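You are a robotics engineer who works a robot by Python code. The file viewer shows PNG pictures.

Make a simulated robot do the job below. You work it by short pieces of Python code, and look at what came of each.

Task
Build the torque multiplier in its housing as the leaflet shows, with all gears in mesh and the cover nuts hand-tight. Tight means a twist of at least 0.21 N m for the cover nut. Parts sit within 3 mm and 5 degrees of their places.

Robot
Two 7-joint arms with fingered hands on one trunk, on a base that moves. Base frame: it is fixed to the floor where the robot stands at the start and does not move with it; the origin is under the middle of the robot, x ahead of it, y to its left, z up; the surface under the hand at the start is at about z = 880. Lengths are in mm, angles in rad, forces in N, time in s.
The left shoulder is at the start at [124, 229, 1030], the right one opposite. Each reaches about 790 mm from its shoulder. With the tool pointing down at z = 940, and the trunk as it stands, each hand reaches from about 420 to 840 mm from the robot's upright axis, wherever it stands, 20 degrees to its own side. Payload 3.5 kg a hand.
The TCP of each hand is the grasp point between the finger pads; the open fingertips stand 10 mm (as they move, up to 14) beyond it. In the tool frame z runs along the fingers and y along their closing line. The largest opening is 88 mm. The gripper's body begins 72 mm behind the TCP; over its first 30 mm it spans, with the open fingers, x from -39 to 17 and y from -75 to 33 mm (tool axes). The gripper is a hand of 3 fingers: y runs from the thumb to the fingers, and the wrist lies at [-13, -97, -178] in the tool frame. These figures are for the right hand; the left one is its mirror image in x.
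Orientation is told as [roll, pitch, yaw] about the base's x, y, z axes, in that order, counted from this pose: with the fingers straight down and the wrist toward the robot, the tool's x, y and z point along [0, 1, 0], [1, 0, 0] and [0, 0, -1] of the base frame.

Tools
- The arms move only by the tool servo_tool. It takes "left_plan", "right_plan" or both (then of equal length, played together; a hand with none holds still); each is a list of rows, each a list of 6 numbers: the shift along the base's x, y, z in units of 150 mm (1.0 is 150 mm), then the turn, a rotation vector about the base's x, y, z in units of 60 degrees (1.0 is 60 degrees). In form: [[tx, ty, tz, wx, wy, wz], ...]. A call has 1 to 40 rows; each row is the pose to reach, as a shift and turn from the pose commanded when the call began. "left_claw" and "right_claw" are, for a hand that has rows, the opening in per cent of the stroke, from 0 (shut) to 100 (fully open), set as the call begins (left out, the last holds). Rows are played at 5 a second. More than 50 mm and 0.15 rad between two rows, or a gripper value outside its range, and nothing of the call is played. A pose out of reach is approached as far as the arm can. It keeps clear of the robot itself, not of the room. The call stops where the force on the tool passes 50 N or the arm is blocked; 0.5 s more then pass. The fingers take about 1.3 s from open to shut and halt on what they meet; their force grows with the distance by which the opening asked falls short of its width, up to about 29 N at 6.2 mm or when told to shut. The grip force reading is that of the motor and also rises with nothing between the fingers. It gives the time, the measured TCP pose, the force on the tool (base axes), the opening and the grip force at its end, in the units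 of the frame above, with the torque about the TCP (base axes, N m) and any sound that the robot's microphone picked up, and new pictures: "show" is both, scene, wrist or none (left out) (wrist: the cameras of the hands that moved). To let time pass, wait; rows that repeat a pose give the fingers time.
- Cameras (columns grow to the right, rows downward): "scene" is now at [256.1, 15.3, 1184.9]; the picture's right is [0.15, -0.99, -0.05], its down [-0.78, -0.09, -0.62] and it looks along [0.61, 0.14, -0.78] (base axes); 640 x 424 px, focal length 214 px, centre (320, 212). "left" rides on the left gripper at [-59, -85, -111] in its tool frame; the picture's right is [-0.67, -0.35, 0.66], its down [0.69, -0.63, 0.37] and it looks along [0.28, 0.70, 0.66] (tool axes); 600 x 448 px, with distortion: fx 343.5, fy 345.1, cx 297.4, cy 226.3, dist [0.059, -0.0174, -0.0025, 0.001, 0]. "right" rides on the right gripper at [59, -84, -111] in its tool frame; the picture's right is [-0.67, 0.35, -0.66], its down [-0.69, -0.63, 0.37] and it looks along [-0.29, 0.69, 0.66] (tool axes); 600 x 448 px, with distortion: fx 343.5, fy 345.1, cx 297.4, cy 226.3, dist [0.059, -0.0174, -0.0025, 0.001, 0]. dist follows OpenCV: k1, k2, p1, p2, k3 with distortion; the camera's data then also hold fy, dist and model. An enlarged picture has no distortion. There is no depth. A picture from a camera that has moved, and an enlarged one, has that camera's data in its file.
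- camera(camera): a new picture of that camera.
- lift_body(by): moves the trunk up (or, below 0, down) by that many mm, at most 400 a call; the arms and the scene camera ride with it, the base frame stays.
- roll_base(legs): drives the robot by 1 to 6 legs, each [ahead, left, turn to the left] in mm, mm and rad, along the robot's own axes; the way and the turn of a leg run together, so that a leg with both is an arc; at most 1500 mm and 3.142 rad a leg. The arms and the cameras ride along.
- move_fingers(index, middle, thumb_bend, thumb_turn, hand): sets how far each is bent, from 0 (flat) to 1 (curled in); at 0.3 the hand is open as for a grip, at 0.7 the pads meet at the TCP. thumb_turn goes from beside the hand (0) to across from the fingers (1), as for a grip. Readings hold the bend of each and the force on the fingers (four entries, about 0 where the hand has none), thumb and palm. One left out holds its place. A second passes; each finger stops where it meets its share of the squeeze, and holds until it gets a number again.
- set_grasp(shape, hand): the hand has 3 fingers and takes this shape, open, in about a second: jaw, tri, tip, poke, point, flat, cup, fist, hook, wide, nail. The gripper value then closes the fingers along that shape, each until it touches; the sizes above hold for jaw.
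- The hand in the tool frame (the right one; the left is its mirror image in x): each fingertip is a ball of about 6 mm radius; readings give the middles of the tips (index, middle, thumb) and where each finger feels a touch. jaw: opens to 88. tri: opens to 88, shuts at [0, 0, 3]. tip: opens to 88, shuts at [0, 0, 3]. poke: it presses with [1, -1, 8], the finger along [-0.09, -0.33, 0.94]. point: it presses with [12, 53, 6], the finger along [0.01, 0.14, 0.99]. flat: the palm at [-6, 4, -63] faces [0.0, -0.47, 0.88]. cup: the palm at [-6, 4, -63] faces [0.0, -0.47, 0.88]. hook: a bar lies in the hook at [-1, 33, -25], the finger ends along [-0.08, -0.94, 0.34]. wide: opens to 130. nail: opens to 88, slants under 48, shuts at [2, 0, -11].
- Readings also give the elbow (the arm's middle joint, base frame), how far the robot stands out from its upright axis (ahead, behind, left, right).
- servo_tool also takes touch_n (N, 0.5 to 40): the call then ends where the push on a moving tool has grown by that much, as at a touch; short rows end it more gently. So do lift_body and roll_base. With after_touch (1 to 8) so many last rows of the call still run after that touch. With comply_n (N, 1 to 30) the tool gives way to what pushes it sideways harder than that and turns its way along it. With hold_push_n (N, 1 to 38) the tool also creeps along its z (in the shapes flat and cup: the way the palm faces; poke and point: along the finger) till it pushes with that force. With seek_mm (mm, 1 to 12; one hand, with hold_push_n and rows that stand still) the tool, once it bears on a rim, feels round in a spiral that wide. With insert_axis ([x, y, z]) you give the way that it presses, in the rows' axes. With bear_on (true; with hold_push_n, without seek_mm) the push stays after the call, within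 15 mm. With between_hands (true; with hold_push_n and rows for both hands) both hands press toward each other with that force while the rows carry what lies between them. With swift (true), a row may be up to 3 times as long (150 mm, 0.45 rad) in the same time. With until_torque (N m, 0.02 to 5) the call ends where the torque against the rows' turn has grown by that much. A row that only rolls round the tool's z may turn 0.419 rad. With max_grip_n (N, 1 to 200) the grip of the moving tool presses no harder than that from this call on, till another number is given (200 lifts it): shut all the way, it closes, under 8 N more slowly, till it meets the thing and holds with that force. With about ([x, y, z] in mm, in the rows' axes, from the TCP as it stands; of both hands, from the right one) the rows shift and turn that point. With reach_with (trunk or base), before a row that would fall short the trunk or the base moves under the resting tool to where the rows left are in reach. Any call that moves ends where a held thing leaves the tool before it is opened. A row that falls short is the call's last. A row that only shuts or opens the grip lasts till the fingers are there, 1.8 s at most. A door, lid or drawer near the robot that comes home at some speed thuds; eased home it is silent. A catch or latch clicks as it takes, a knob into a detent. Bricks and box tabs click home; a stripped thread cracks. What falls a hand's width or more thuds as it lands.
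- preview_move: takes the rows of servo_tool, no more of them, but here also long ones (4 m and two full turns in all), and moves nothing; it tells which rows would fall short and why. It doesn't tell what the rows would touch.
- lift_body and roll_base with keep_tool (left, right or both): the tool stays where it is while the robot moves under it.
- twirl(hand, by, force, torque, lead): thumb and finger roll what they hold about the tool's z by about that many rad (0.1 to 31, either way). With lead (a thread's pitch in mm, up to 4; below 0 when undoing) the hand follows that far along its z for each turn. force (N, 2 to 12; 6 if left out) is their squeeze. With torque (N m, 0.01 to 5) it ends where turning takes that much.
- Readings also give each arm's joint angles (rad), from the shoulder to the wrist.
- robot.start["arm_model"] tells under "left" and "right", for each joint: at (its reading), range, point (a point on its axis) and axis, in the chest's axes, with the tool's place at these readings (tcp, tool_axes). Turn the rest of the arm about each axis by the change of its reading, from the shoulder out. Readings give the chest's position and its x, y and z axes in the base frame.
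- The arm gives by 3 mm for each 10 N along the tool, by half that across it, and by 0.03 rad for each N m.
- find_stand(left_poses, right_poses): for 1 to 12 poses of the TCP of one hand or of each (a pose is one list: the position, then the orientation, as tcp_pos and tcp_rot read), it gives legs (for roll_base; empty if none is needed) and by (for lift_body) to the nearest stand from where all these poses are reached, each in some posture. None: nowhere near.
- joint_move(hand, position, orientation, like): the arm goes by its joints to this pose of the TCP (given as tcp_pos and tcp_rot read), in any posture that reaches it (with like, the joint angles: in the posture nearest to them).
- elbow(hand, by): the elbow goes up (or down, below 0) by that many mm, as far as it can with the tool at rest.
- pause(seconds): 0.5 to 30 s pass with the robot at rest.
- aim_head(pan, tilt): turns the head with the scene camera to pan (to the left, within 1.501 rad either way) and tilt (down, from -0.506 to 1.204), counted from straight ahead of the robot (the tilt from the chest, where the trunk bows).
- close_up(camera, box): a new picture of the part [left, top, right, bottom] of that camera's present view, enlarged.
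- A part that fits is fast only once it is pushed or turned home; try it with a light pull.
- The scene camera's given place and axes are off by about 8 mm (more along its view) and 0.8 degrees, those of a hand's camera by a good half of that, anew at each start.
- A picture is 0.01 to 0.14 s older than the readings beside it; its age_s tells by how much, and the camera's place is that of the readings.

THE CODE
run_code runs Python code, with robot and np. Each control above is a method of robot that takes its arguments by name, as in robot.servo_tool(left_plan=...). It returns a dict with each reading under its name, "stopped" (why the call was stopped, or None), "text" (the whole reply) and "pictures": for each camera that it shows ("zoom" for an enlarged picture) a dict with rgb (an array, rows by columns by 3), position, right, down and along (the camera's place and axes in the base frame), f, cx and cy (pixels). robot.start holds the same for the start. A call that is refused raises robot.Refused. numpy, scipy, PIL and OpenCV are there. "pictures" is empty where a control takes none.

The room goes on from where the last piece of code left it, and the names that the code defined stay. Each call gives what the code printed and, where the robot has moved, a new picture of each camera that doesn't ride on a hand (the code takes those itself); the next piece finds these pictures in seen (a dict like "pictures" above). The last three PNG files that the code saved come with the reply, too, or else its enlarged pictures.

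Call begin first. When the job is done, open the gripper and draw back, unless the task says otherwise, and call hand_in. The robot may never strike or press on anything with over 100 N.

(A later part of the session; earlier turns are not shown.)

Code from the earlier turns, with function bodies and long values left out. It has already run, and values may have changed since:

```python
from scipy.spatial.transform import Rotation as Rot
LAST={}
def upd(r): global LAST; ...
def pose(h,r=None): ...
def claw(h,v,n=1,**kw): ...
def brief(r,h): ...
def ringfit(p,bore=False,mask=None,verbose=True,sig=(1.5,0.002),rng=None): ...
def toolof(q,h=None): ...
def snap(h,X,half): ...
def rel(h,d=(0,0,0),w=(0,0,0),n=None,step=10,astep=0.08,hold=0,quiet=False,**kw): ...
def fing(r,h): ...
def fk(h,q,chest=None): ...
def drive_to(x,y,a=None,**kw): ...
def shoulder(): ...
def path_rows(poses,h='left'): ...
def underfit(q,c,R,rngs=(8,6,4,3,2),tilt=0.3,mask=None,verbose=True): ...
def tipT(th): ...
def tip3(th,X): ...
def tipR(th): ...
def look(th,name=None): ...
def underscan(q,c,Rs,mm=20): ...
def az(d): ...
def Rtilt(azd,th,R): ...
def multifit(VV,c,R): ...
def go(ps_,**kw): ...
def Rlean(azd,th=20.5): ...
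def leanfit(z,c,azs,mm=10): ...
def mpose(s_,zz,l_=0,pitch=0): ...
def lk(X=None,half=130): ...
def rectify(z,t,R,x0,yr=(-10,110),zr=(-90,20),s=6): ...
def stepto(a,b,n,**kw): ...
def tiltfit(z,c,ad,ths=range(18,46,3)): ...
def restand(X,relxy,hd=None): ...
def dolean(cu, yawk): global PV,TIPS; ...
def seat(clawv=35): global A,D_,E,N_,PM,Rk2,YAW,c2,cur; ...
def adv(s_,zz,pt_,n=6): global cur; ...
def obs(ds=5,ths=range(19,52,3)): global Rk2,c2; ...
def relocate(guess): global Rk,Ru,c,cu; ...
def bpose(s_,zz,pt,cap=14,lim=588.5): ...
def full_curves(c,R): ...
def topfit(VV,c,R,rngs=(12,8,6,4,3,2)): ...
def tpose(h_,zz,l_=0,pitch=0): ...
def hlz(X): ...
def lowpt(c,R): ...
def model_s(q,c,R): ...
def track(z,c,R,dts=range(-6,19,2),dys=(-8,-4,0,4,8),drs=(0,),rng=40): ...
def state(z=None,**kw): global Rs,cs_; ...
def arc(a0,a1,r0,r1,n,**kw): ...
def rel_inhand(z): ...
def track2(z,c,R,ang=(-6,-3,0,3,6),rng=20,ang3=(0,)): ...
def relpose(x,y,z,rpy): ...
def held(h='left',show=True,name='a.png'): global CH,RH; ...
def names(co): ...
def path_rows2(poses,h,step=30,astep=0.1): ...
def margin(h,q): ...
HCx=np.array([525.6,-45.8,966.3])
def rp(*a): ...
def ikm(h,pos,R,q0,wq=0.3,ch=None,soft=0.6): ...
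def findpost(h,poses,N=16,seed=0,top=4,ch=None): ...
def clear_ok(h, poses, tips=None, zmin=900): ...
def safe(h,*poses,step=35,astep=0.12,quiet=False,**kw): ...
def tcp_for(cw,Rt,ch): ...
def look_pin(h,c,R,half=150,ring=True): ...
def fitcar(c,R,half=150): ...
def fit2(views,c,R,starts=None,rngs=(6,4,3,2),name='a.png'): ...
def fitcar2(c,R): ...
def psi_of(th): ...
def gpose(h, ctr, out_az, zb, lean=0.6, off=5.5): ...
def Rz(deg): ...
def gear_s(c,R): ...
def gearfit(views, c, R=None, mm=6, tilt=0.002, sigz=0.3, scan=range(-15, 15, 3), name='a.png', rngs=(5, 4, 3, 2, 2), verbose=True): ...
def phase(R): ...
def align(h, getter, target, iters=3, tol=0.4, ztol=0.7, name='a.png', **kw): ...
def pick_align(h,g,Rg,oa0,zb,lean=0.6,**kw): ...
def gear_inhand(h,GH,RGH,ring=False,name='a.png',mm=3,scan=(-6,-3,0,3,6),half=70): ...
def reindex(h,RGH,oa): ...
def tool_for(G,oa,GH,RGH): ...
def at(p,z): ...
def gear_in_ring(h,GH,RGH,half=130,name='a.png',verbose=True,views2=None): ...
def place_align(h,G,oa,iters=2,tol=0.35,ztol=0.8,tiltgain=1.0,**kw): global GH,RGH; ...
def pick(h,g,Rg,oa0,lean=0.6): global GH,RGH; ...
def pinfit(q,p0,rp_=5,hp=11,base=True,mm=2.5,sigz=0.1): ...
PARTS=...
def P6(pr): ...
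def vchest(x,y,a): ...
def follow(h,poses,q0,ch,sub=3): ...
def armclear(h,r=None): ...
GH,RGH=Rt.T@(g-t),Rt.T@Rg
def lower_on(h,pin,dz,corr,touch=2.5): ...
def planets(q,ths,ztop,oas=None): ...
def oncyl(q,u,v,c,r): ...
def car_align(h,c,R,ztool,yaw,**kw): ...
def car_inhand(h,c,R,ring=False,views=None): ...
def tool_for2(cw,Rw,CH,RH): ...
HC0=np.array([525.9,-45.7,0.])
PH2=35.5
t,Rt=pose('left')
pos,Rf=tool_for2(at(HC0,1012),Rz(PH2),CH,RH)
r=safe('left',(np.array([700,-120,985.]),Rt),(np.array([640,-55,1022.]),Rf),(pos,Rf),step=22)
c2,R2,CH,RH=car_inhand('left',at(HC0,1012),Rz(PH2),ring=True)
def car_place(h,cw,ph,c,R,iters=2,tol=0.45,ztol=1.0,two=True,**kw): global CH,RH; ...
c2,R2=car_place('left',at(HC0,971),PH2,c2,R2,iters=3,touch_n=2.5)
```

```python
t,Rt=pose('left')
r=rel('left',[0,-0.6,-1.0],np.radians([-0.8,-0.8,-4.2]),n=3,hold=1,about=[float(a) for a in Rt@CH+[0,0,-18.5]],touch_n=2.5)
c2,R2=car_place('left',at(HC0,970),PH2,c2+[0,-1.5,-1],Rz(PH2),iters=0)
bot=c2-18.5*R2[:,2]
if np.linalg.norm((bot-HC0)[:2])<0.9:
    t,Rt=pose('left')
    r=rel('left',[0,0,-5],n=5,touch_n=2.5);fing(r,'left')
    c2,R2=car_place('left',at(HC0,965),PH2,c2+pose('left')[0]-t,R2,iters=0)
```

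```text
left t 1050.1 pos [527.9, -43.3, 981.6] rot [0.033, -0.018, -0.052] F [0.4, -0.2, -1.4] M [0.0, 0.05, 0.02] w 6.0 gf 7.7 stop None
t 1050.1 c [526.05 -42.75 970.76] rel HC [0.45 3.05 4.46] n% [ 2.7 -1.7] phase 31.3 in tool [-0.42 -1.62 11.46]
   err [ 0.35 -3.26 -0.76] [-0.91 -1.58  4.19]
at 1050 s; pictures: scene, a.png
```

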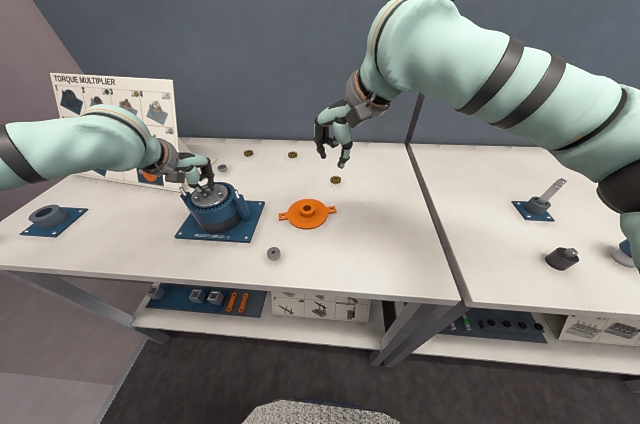

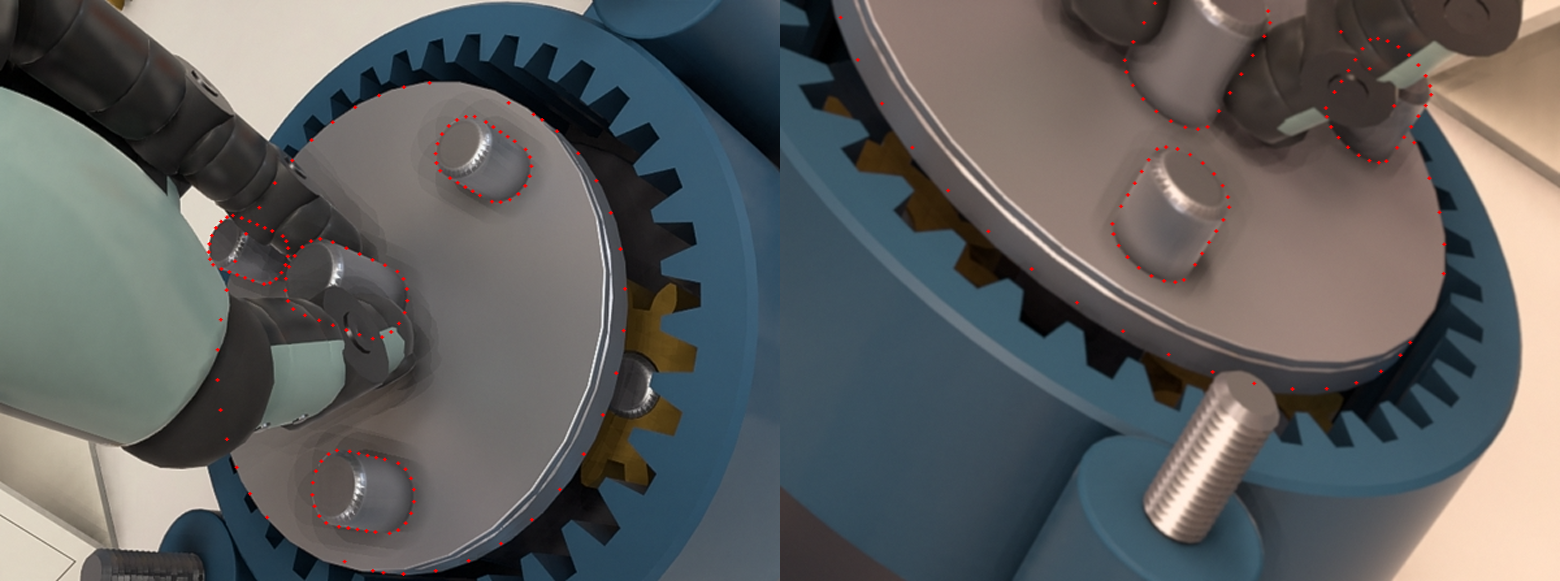

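```python
def corr_down(h,d,w,dz,ab,touch=2.0):
    d=np.array(d,float);w=np.array(w,float);n=int(np.ceil(dz))
    rows=[list(np.r_[d*0.5/150,w*0.5/(np.pi/3)]),list(np.r_[d/150,w/(np.pi/3)])]
    rows+=[list(np.r_[(d+[0,0,-dz*k/n])/150,w/(np.pi/3)]) for k in range(1,n+1)]
    r=upd(robot.servo_tool(**{h+'_plan':rows},touch_n=touch,about=[float(a) for a in ab]));brief(r,h);fing(r,h);return r
t,Rt=pose('left')
r=corr_down('left',[0.2,-3.0,0],np.radians([-0.5,-1.0,3.5]),5.5,Rt@CH+[0,0,-18.5])
c2,R2=car_place('left',at(HC0,965),PH2,c2+pose('left')[0]-t,Rz(PH2),iters=0)
```

```text
left t 1051.9 pos [526.9, -44.6, 977.1] rot [0.023, -0.04, 0.005] F [-0.6, 0.8, -2.1] M [0.0, -0.02, 0.0] w 6.0 gf 8.3 stop None
  tips [[-0.9, 8.2, 4.0], [6.9, -1.7, -49.1], [-0.4, -11.6, 1.8]] ff [7.6, 0.0, 0.1, 0.0, 7.3, 0.1] touch [[-1.2, 5.0, 3.7], None, [-0.2, -6.9, 1.8]]
t 1051.9 c [525.65 -46.36 965.99] rel HC [ 0.05 -0.56 -0.31] n% [-0.1 -2.8] phase 33.8 in tool [-0.14 -1.56 11.2 ]
   err [ 0.23  0.14 -0.99] [-1.61  0.03  1.73]
at 1052 s; pictures: scene, a.png
```

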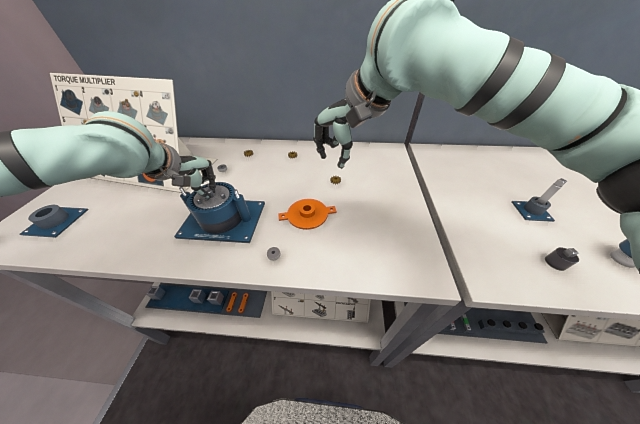

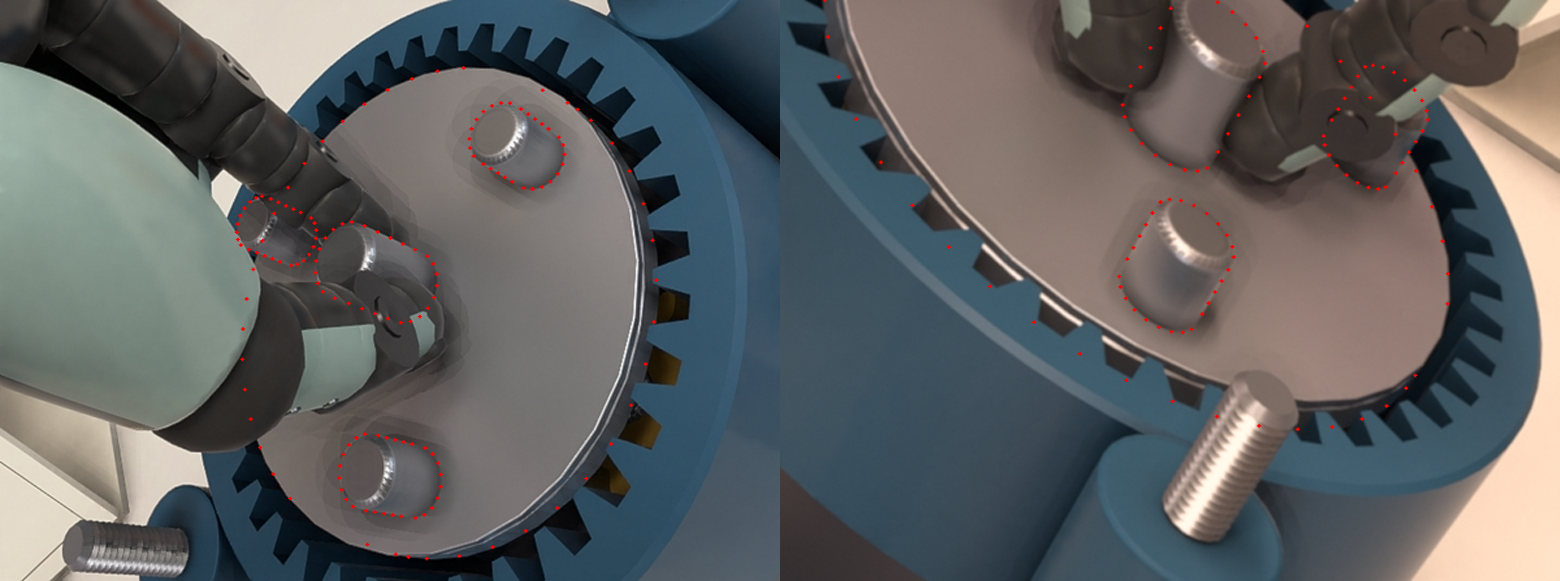

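```python
t,Rt=pose('left')
r=corr_down('left',[0,0,0],np.radians([-1.0,0,1.7]),6,Rt@CH+[0,0,-18.5],touch=2.5)
c2,R2=car_place('left',at(HC0,960),PH2,c2+pose('left')[0]-t,Rz(PH2),iters=0)
```

```text
left t 1053.9 pos [527.1, -44.9, 971.2] rot [0.008, -0.039, 0.04] F [0.8, 0.9, -1.8] M [-0.05, 0.02, 0.02] w 5.1 gf 8.4 stop None
  tips [[-0.9, 8.2, 4.0], [6.9, -1.7, -49.1], [0.1, -11.8, 3.1]] ff [7.6, 0.0, 0.0, 0.0, 7.6, 0.0] touch [[-0.3, 3.8, 3.6], None, [0.1, -6.9, 3.0]]
t 1053.9 c [525.94 -45.78 959.57] rel HC [ 0.34  0.02 -6.73] n% [-1.7 -0.7] phase 32.4 in tool [ 0.19 -1.83 11.46]
   err [-0.36 -0.05  0.43] [-0.41  0.99  3.05]
at 1054 s; pictures: scene, a.png
```

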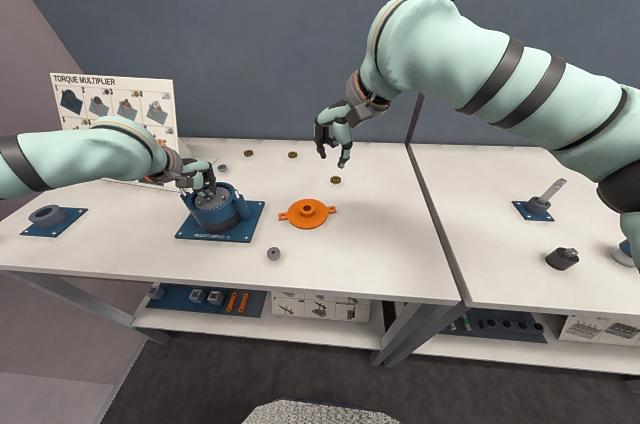

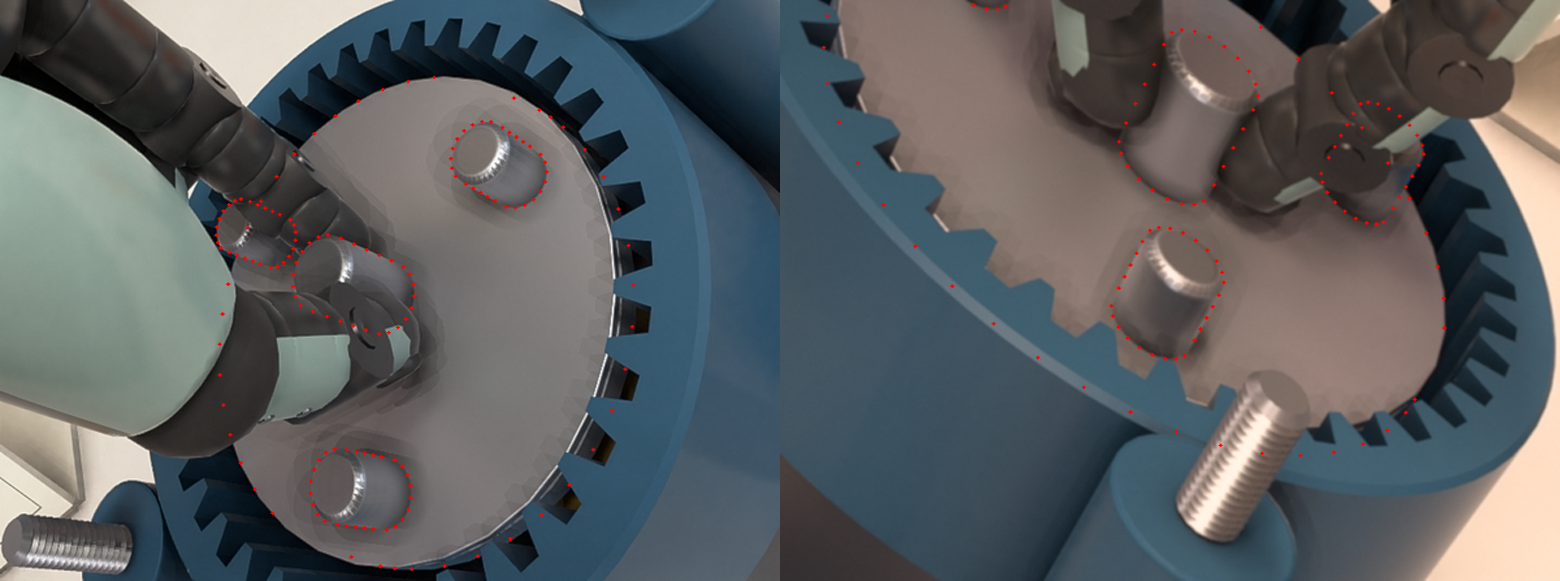

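```python
t,Rt=pose('left')
r=rel('left',[0,0,-10],n=10,touch_n=3.5);fing(r,'left')
c2,R2=car_place('left',at(HC0,952),PH2,c2+pose('left')[0]-t,Rz(phase(R2)),iters=0)
```

```text
left t 1056.5 pos [527.2, -44.8, 963.3] rot [0.008, -0.04, 0.04] F [1.3, 0.4, -0.6] M [0.01, -0.05, -0.04] w 4.6 gf 8.3 stop stopped in row 10 (left hand): the force on the tool changed by as much as was asked; the commanded pose now lies on the row's line, as far along as the tool got
  tips [[-0.9, 8.2, 4.0], [6.9, -1.7, -49.1], [1.0, -10.9, 2.1]] ff [8.8, 0.0, 0.0, 0.1, 7.6, 0.0] touch [[0.7, 4.9, 4.2], None, [-0.2, -7.2, 2.3]]
t 1056.5 c [525.88 -45.47 952.67] rel HC [  0.28   0.33 -13.63] n% [-0.4 -0.5] phase 34.2 in tool [-0.02 -1.54 11.48]
   err [-0.05 -0.32 -0.67] [-0.27  0.23  1.28]
at 1056 s; pictures: scene, a.png
```

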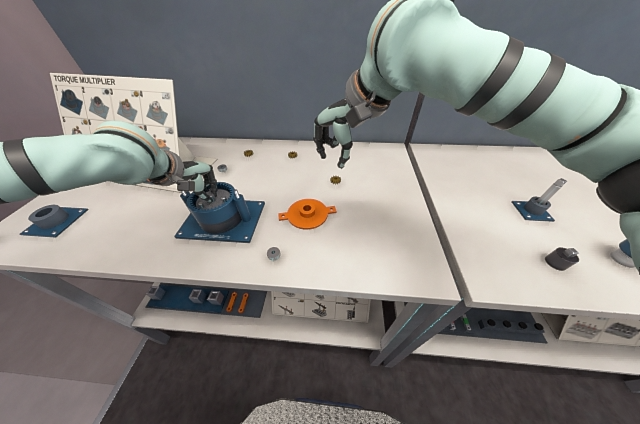

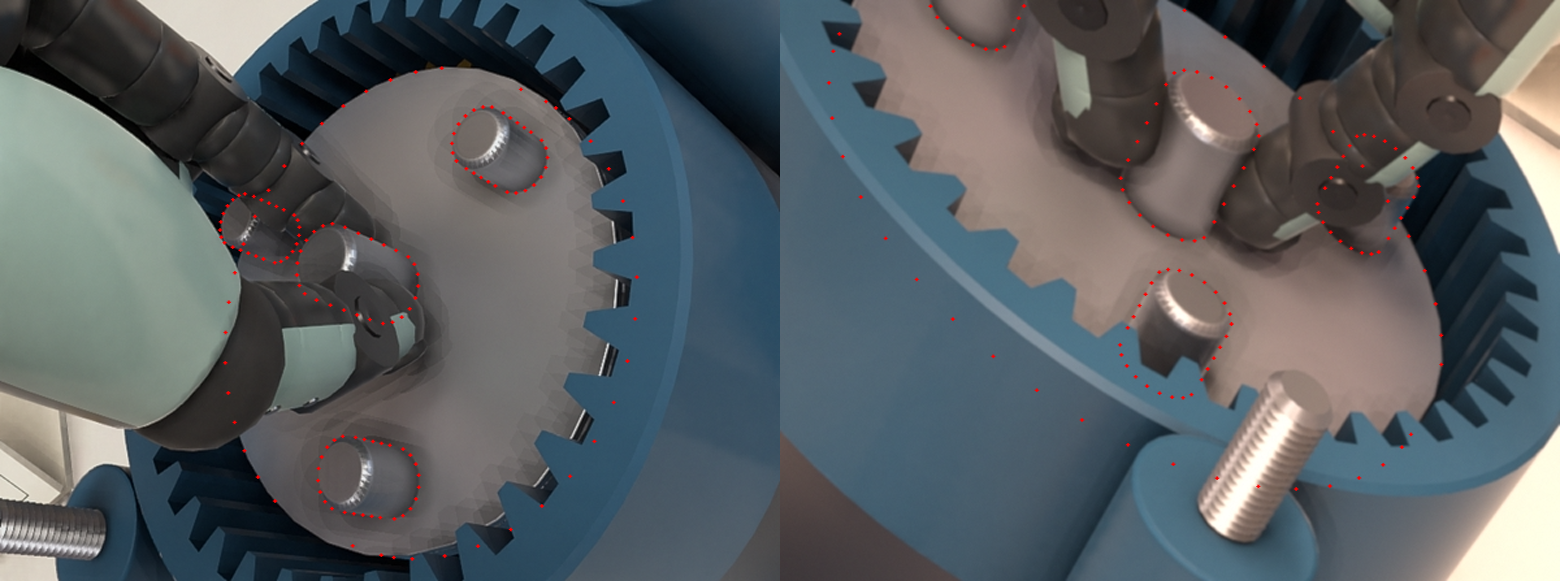

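```python
r=claw('left',24,n=3);brief(r,'left')
r=rel('left',[0,0,50],step=8,touch_n=3)
ql=ringfit(snap('left',c2,140),rng=14)[0];qr=ringfit(snap('right',c2,55),rng=25)[0]
C2,RC2=fit2([ql,qr],c2,Rz(phase(R2)));print(C2,C2-HCx,RC2[:,2],phase(RC2))
G5,G3,G2=PARTS['g5'],PARTS['g3'],PARTS['g2']
for nm,h,ps_ in [('g5','right',gpose('right',G5,150,890,0.3)),('g3','left',gpose('left',G3,-85,890,0.3)),('g3r','right',gpose('right',G3,150,890,0.3)),('g2','left',gpose('left',G2,-70,890,0.3)),('g2r','right',gpose('right',G2,150,890,0.3))]:
    print(nm,robot.find_stand(**{h+'_poses':[P6(ps_)]})['text'].replace('\n',' '))
```

```text
left t 1058.2 pos [527.0, -44.9, 963.5] rot [0.008, -0.04, 0.04] F [-1.2, -0.1, 0.5] M [-0.01, -0.01, 0.01] w 20.9 gf 0.0 stop None
left t 1060.6 pos [525.7, -45.5, 1013.3] rot [0.008, -0.04, 0.04] F [0.4, 0.2, -0.4] M [0.0, 0.0, -0.02] w 20.8 gf 0.0 stop None
n 256 median px 0.08 inl 0.99
 ring shift [0.21 0.53 0.33] turn deg [ 0.03 -0.07  0.1 ]
n 174 median px 0.18 inl 0.99
 ring shift [ 0.97  1.37 -1.15] turn deg [ 0.    0.03 -0.04]
[525.63 -45.62 952.72] [  0.03   0.18 -13.58] [-0. -0.  1.] 34.20474499383182
g5 legs: [[150.0, 75.0, 0.0]] by: -100.0
g3 legs: [[225.0, 75.0, 0.0]] by: 0.0
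g3r legs: [[300.0, 225.0, 0.0]] by: 0.0
g2 legs: [[150.0, 75.0, 0.0]] by: -100.0
g2r legs: [[300.0, 375.0, 0.0]] by: 0.0
at 1061 s; pictures: scene, a.png
```

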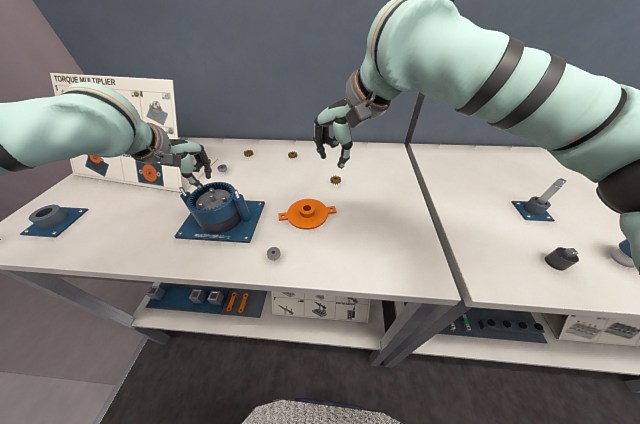

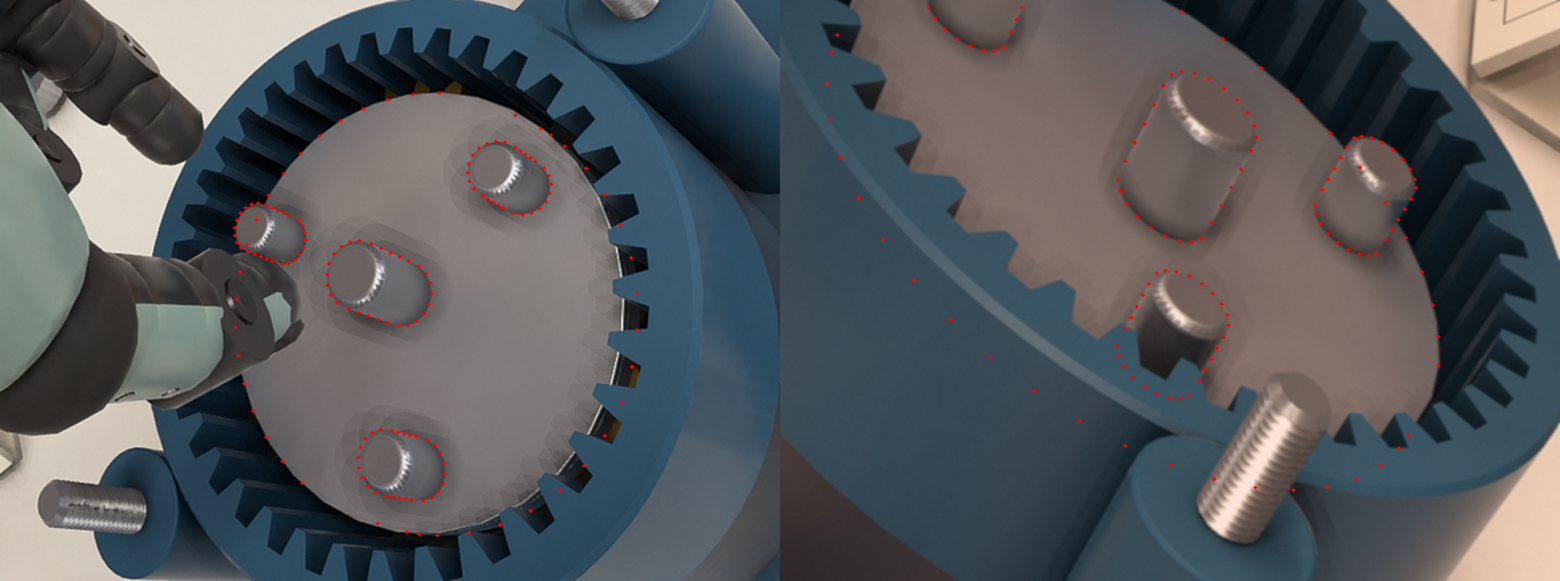

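```python
PINS2={k:C2+30*az(k) for k in (34.2,154.2,-85.8)}
OA2={k:k+psi_of(k) for k in PINS2};print(OA2)
def tasks(ch):
    qL=np.array(LAST['left_joint angles']);qR=np.array(LAST['right_joint angles'])
    A=follow('right',[gpose('right',G5,130,1000,0.3),gpose('right',G5,130,890,0.3),gpose('right',G5,150,1020,0.3),gpose('right',PINS2[154.2],OA2[154.2],1020,0.3),gpose('right',PINS2[154.2],OA2[154.2],968,0.3)],qR,ch,2)[0]
    B=follow('left',[gpose('left',G3,-85,1000,0.3),gpose('left',G3,-85,890,0.3),gpose('left',PINS2[-85.8],OA2[-85.8],1020,0.3),gpose('left',PINS2[-85.8],OA2[-85.8],968,0.3)],qL,ch,2)[0]
    C=follow('left',[gpose('right',G2,100,1000,0),gpose('right',G2,100,890,0),gpose('right',PINS2[34.2],OA2[34.2],1020,0),gpose('right',PINS2[34.2],OA2[34.2],968,0)],qL,ch,2)[0]
    return A,B,C
for b in [(35,-421,0.134),(110,-400,0.13),(110,-300,0.13),(110,-300,0),(100,-230,0.13)]:
    print(b,tasks(vchest(*b)))
```

```text
{34.2: np.float64(45.67713551090418), 154.2: np.float64(165.67713551090424), -85.8: np.float64(-74.32286448909583)}
(35, -421, 0.134) (None, None, None)
(110, -400, 0.13) (array([0.98, 0.94, 0.62, 0.31, 0.3 ]), None, None)
(110, -300, 0.13) (array([0.89, 1.05, 0.6 , 0.66, 0.64]), None, array([0.49, 0.53, 0.42, 0.4 ]))
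(110, -300, 0) (array([0.88, 0.95, 0.53, 0.53, 0.54]), None, array([0.87, 0.9 , 0.32, 0.31]))
(100, -230, 0.13) (array([0.79, 0.94, 0.59, 0.82, 0.8 ]), None, array([0.38, 0.44, 0.4 , 0.37]))
at 1061 s; pictures: none, as the robot has not moved
```

```python
qL=np.array(LAST['left_joint angles']);qR=np.array(LAST['right_joint angles'])
for b in [(115,-300,0),(125,-380,0),(120,-330,-0.1),(110,-230,0)]:
    ch=vchest(*b);out=[]
    for oa_ in (-120,-95,-70,-45):
        for lean in (0.0,0.45):
            q,e1,e2=ikm('left',*gpose('left',G3,oa_,890,lean),[1.6,0.6,-1.2,0.9,1.6,-1.1,1.0],wq=0.05,ch=ch)
            out.append((oa_,lean,round(e1,1),round(q[3],2),round(margin('left',q).min(),2)))
    print(b,fk('left',qL,ch)[2][1].round(),out)
print(LAST['stands out'],LAST['trunk travel left (down, up)'])
```

```text
(115, -300, 0) [ 206.  -66. 1112.] [(-120, 0.0, np.float64(0.0), np.float64(0.49), np.float64(0.46)), (-120, 0.45, np.float64(19.2), np.float64(0.2), np.float64(0.16)), (-95, 0.0, np.float64(0.0), np.float64(0.79), np.float64(0.75)), (-95, 0.45, np.float64(0.0), np.float64(0.67), np.float64(0.63)), (-70, 0.0, np.float64(0.0), np.float64(0.76), np.float64(0.73)), (-70, 0.45, np.float64(0.0), np.float64(1.05), np.float64(1.01)), (-45, 0.0, np.float64(0.1), np.float64(0.32), np.float64(0.29)), (-45, 0.45, np.float64(0.0), np.float64(1.11), np.float64(0.81))]
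(125, -380, 0) [ 216. -146. 1112.] [(-120, 0.0, np.float64(0.0), np.float64(0.58), np.float64(0.55)), (-120, 0.45, np.float64(20.8), np.float64(0.2), np.float64(0.16)), (-95, 0.0, np.float64(0.0), np.float64(0.89), np.float64(0.85)), (-95, 0.45, np.float64(0.0), np.float64(0.65), np.float64(0.61)), (-70, 0.0, np.float64(0.0), np.float64(0.93), np.float64(0.89)), (-70, 0.45, np.float64(0.0), np.float64(1.09), np.float64(1.05)), (-45, 0.0, np.float64(0.0), np.float64(0.74), np.float64(0.71)), (-45, 0.45, np.float64(0.0), np.float64(1.21), np.float64(0.96))]
(120, -330, -0.1) [ 234. -106. 1112.] [(-120, 0.0, np.float64(0.0), np.float64(0.86), np.float64(0.83)), (-120, 0.45, np.float64(7.8), np.float64(0.2), np.float64(0.16)), (-95, 0.0, np.float64(0.0), np.float64(1.06), np.float64(1.02)), (-95, 0.45, np.float64(0.0), np.float64(0.93), np.float64(0.89)), (-70, 0.0, np.float64(0.0), np.float64(1.07), np.float64(1.04)), (-70, 0.45, np.float64(0.0), np.float64(1.24), np.float64(1.21)), (-45, 0.0, np.float64(0.0), np.float64(0.89), np.float64(0.86)), (-45, 0.45, np.float64(0.0), np.float64(1.33), np.float64(0.79))]
(110, -230, 0) [ 201.    4. 1112.] [(-120, 0.0, np.float64(1.4), np.float64(0.2), np.float64(0.17)), (-120, 0.45, np.float64(20.4), np.float64(0.19), np.float64(0.16)), (-95, 0.0, np.float64(0.0), np.float64(0.6), np.float64(0.56)), (-95, 0.45, np.float64(0.0), np.float64(0.6), np.float64(0.56)), (-70, 0.0, np.float64(0.0), np.float64(0.45), np.float64(0.41)), (-70, 0.45, np.float64(0.0), np.float64(0.96), np.float64(0.92)), (-45, 0.0, np.float64(11.5), np.float64(0.2), np.float64(0.16)), (-45, 0.45, np.float64(0.0), np.float64(0.97), np.float64(0.74))]
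[572.0, 260.0, 578.0, 379.0] [-182.0, 272.0]
at 1061 s; pictures: none, as the robot has not moved
```

```python
r=safe('left',(np.array([500,-55,1070.]),rp(0,0,0.04)))
r=drive_to(113,-300,0.0);brief(r,'left');brief(r,'right')
r=safe('left',(np.array([560,20,1080.]),rp(0,0,-0.3)))
r=claw('right',46,n=1)
pos,R=gpose('right',G5,130,922,0.4)
r=safe('right',gpose('right',G5,130,1020,0.4),(pos-15*R[:,1],R),step=25);armclear('right')
z=snap('right',G5,70)
g,Rg=gearfit([z],G5,mm=8,sigz=2);print(g,phase(Rg))
```

```text
left t 1061.5 pos [502.5, -56.9, 1068.8] rot [-0.002, 0.0, 0.039] F [0.6, -0.1, 0.2] M [-0.02, 0.0, 0.01] w 20.8 gf 0.0 stop None
  q [1.857, 1.689, -1.332, 2.033, 1.923, -1.374, 1.141]
base [113.9, -304.6, -0.009] None
left t 1063.6 pos [623.3, 0.7, 1069.0] rot [-0.002, 0.0, -0.093] F [-0.6, -0.1, 0.2] M [0.0, 0.01, 0.01] w 20.8 gf 0.1 stop None
right t 1063.6 pos [644.1, -275.5, 1083.0] rot [-0.003, -0.002, 0.865] F [0.3, 0.1, -0.5] M [-0.03, 0.04, 0.0] w 33.6 gf 0.1 stop None
left t 1064.4 pos [560.7, 18.3, 1079.8] rot [0.0, -0.005, -0.297] F [0.2, -0.3, -0.5] M [0.0, 0.05, 0.01] w 20.8 gf 0.0 stop None
  q [1.833, 1.929, -1.278, 2.176, 2.11, -1.286, 0.801]
right t 1068.2 pos [743.9, -320.6, 923.7] rot [0.398, 0.0, 0.698] F [-0.5, 0.3, 0.4] M [0.02, -0.03, 0.0] w 40.3 gf 0.0 stop None
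  q [1.431, 0.627, -0.901, 1.155, 1.937, -1.239, 0.449]
 elbow [ 489. -614. 1052.] wrist [ 718. -444. 1087.] [ 733. -410. 1046.] [('stud1', 484), ('stud2', 363), ('ring', 425)]
n 139 median px 0.17 inl 0.97
[ 748.27 -311.49  891.15] 7.733819849454019
at 1068 s; pictures: scene, a.png
```

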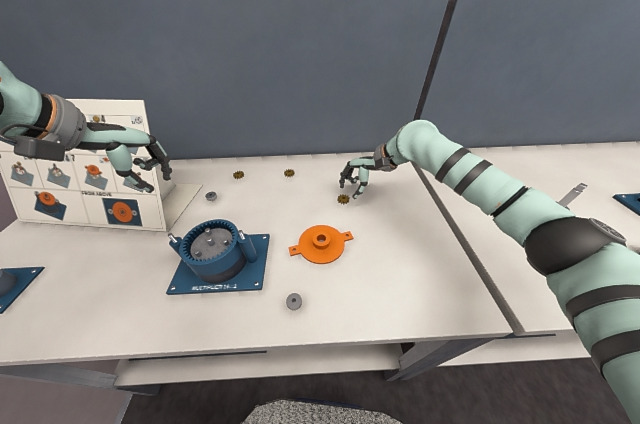

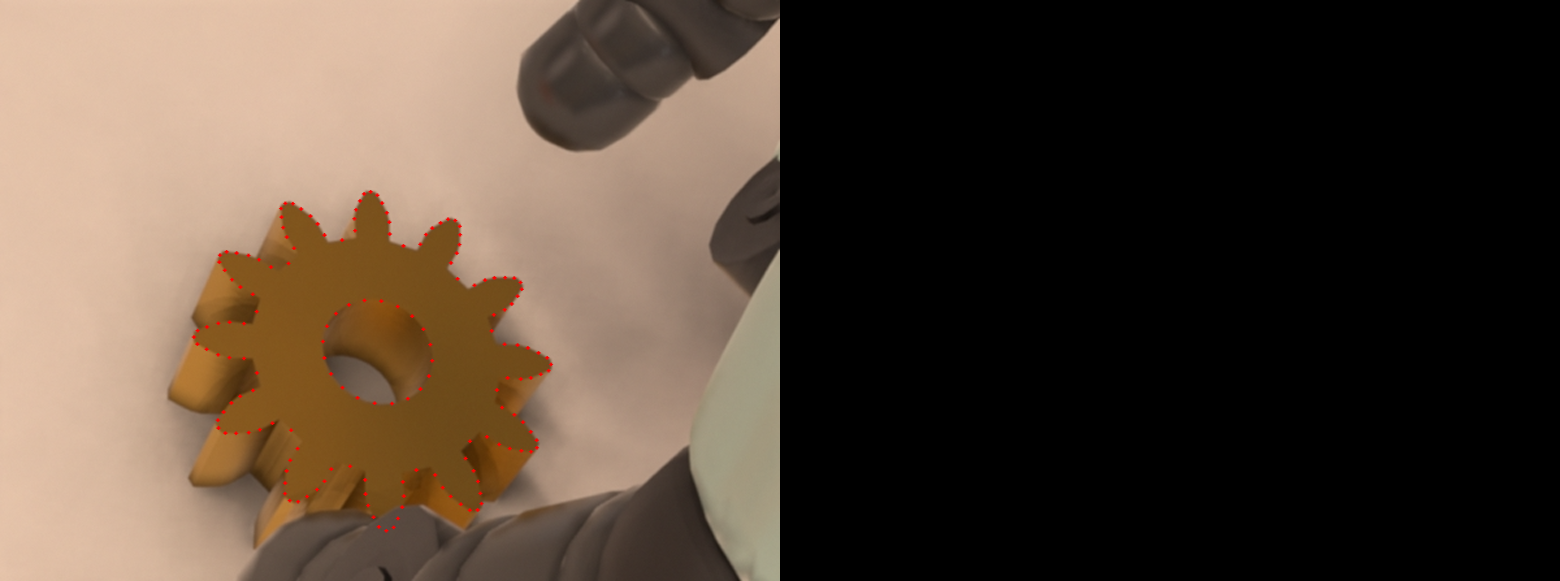

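```python
def pick(h,g,Rg,oa0,lean=0.6,zb=-2.2,conv=None):
    global GH,RGH
    S={'g':g,'R':Rg}
    def getter():
        z=snap(h,S['g'],70)
        S['g'],S['R']=gearfit([z],S['g'],S['R'],mm=4,scan=(-3,0,3),sigz=2,verbose=False)
        t,Rt=toolof(z['full']);return (S['g'],S['R']),t,Rt
    def tg(dz):
        def target(f):
            ph=phase(f[1]);oa=oa0+((ph-oa0+15)%30-15)
            return gpose(conv or h,f[0],oa,f[0][2]+dz,lean)
        return target
    align(h,getter,tg(12),iters=2,tol=1.0,ztol=2)
    g,Rg=align(h,getter,tg(zb),iters=3,tol=0.7,ztol=0.8,touch_n=2);print(g,phase(Rg));fing(LAST,h)
    z=snap(h,g,70);t,Rt=toolof(z['full']);GH,RGH=Rt.T@(g-t),Rt.T@Rg
    r=claw(h,0,n=6,max_grip_n=5.5);brief(r,h);fing(r,h)
    r=rel(h,[0,0,10],n=3)
    GH,RGH=gear_inhand(h,GH,RGH)
    RGH=reindex(h,RGH,oa0)
r=safe('left',(np.array([540,130,1100.]),rp(0,0,-0.3)))
pick('right',g,Rg,128,lean=0.4)
```

```text
left t 1070.1 pos [540.3, 132.6, 1099.4] rot [0.001, 0.004, -0.301] F [-0.1, -0.1, -0.2] M [0.0, -0.02, 0.0] w 20.8 gf 0.1 stop None
  q [1.789, 2.128, -1.3, 1.946, 2.372, -1.351, 0.346]
 err [  9.84   6.77 -19.35] [ 0.21 -0.02 -2.36]
 err [-0.5  -0.52 -0.01] [-0.06 -0.04 -0.08]
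 err [ -0.5   -0.51 -14.23] [-0.06 -0.04 -0.08]
 err [0.26 0.68 0.42] [-0.11 -0.12 -0.06]
 err [-0.    0.16  0.15] [-0.04 -0.06 -0.02]
[ 749.07 -309.98  892.03] 7.7524385644869955
  tips [[0.7, 26.5, 2.7], [-7.1, -2.9, -41.1], [-0.1, -27.1, 1.9]] ff [0.0, 0.0, 0.0, 0.0, 0.0, 0.0] touch None
right t 1076.2 pos [755.3, -314.9, 891.3] rot [0.402, 0.001, 0.66] F [-0.5, -0.1, -0.3] M [-0.04, 0.02, 0.01] w 25.0 gf 5.4 stop None
  tips [[0.6, 17.8, 3.6], [-6.7, -2.4, -47.7], [-0.3, -19.0, 2.4]] ff [5.2, 0.0, 0.0, 0.1, 5.2, 0.1] touch [[-0.3, 15.2, 3.0], None, [-0.4, -16.2, 1.7]]
right t 1077.1 pos [755.0, -313.6, 901.6] rot [0.401, -0.001, 0.661] F [0.1, 0.2, -0.6] M [0.03, 0.03, 0.0] w 24.9 gf 5.8 stop None
n 134 median px 0.14 inl 0.99
t 1077.1 in hand [ 5.81 -0.06  3.29] normal(world) [-3.7  1.4 99.9] phase 8.1
at 1077 s; pictures: scene, a.png
```

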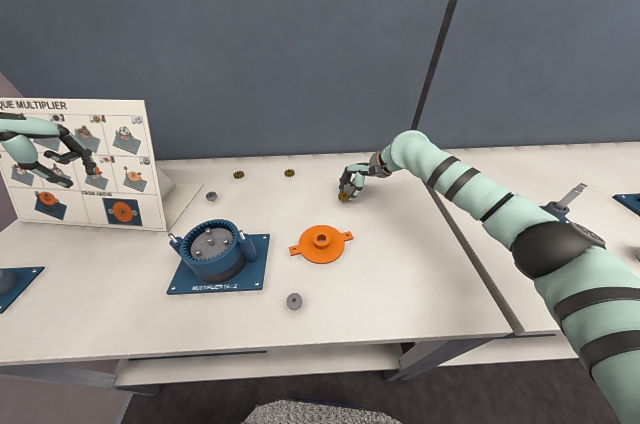

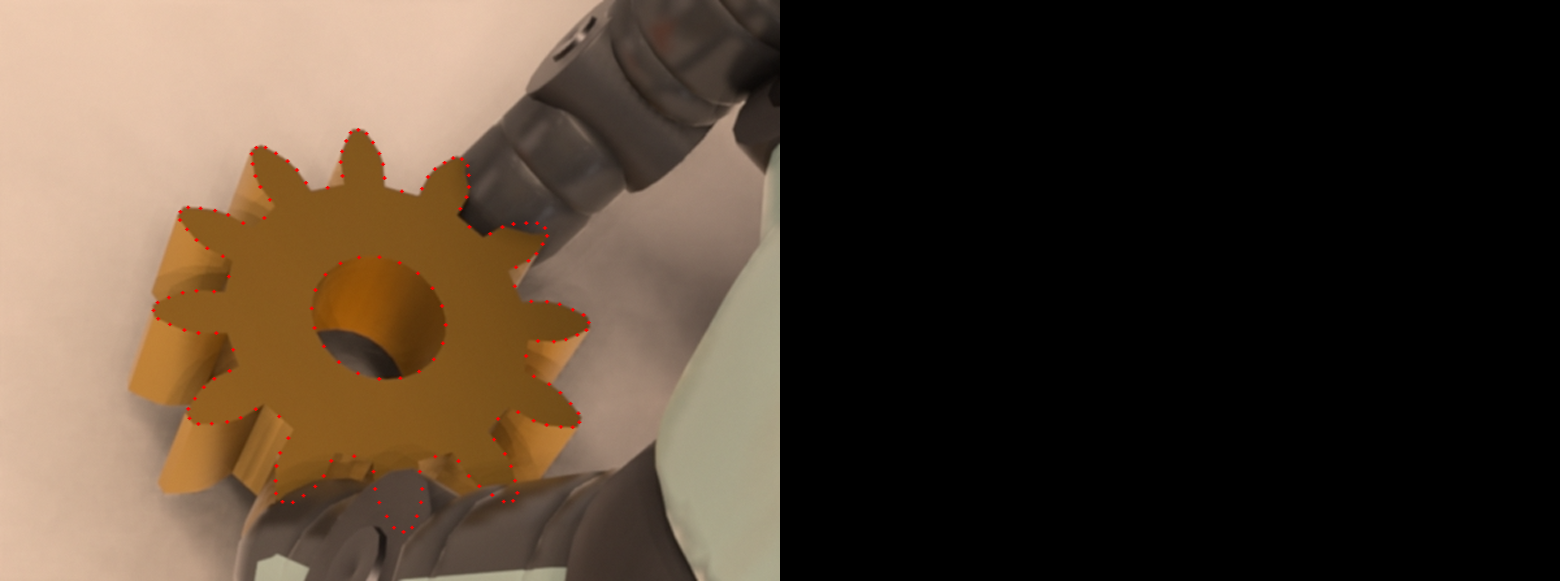

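```python
TH=154.2;pin=PINS2[TH];oa=OA2[TH]
t,Rt=pose('right')
r=rel('right',[0,0,20],n=2,quiet=True)
r=safe('right',(at(t,1020)+[-40,40,0],Rt),tool_for(at(pin,1025),oa,GH,RGH),tool_for(at(pin,1013),oa,GH,RGH),step=25);fing(r,'right');armclear('right')
g,Rg=place_align('right',at(pin-0.5*az(TH),988),oa,iters=1,tol=0.6,ztol=2,touch_n=2)
g,Rg=place_align('right',at(pin-0.5*az(TH),980.5),oa,iters=2,tol=0.6,ztol=1.0,touch_n=2)
brief(LAST,'right');print(g-12*Rg[:,2]-pin)
```

```text
right t 1082.3 pos [504.3, -32.7, 1012.3] rot [0.432, 0.016, 1.308] F [0.7, 0.6, -0.8] M [-0.02, -0.04, 0.04] w 25.1 gf 5.2 stop None
  q [1.794, 0.051, -0.97, 1.134, 2.073, -1.349, 0.592]
  tips [[0.6, 17.8, 3.6], [-6.7, -2.1, -49.3], [0.3, -18.4, 1.9]] ff [6.5, 0.0, 0.1, 0.0, 6.1, 0.0] touch [[0.3, 14.9, 2.8], None, [-0.3, -14.6, 1.2]]
 elbow [ 483. -416. 1106.] wrist [ 559. -147. 1172.] [ 549. -111. 1132.] [('stud1', 197), ('stud2', 146), ('ring', 171)]
t 1082.3 gear [ 496.96  -32.44 1012.38] n% [-2.9  2.6] phase 164.7 in hand [ 6.26 -0.16  2.53] ringshift [-0.08 -0.34 -1.55]
   err [  2.11  -0.35 -24.38] [1.45 1.68 0.95]
t 1084.1 gear [498.32 -33.26 989.14] n% [-0.5  0.1] phase 165.7 in hand [ 6.25 -0.17  2.54] ringshift [-0.87  0.25 -0.57]
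   err [ 0.75  0.48 -1.14] [ 0.04  0.26 -0.03]
t 1084.1 gear [498.31 -33.27 989.15] n% [-0.6  0. ] phase 165.7 in hand [ 6.26 -0.18  2.51] ringshift [-0.86  0.24 -0.59]
   err [ 0.76  0.49 -8.65] [ 0.02  0.35 -0.03]
t 1085.3 gear [499.45 -32.72 980.34] n% [ 1.2 -0.4] phase 165.9 in hand [ 6.31 -0.21  2.45] ringshift [ 0.77  0.91 -0.07]
   err [-0.38 -0.07  0.16] [-0.2  -0.71 -0.2 ]
right t 1085.3 pos [505.6, -33.1, 978.9] rot [0.469, 0.005, 1.328] F [-0.5, -1.0, -1.0] M [0.01, -0.02, 0.0] w 25.1 gf 5.7 stop None
[ 0.68 -0.11 15.61]
at 1085 s; pictures: scene, a.png
```

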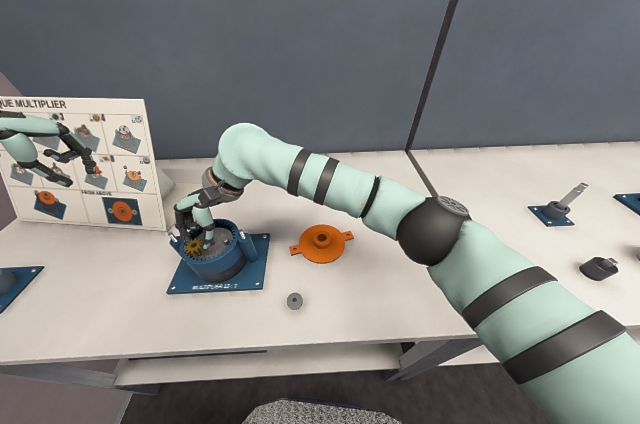

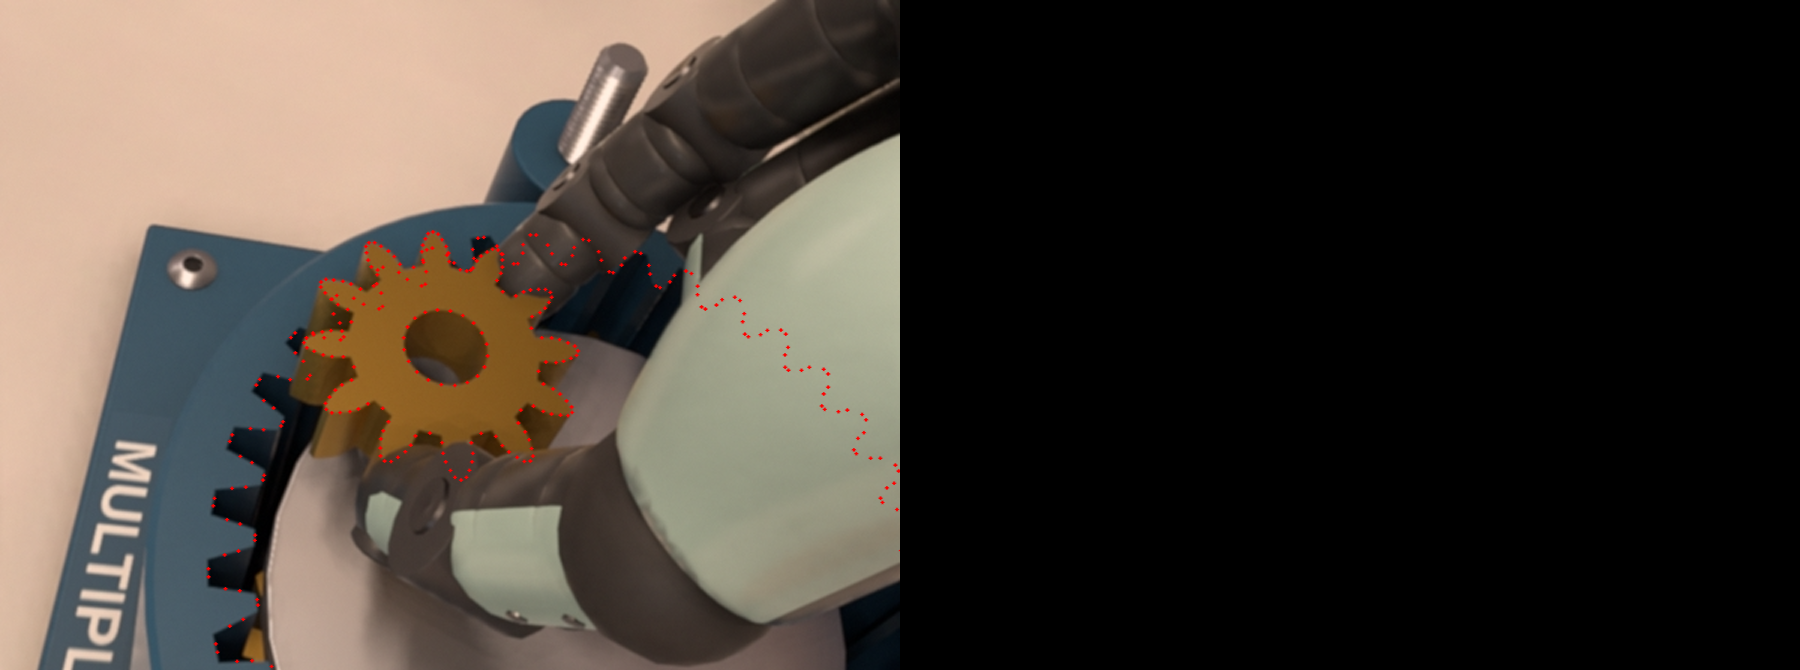

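```python
g,Rg=lower_on('right',pin,10,(-0.2,0.0),touch=2.0)
```

```text
right t 1087.7 pos [506.4, -34.1, 968.1] rot [0.469, 0.005, 1.328] F [-0.5, -0.4, 0.1] M [0.0, 0.0, 0.04] w 25.1 gf 5.4 stop None
  tips [[0.6, 17.8, 3.6], [-6.7, -2.1, -49.3], [0.3, -18.4, 1.9]] ff [6.4, 0.0, 0.2, 0.0, 6.3, 0.1] touch [[-0.1, 15.1, 3.2], None, [-0.5, -15.0, 2.3]]
t 1087.7 gear [499.07 -32.82 970.38] n% [ 3.7 -1. ] phase 166.0 in hand [ 6.36 -0.17  2.35] ringshift [-0.28  1.26  0.25]
[ 0.46 -0.25 17.66]
at 1088 s; pictures: scene, a.png
```

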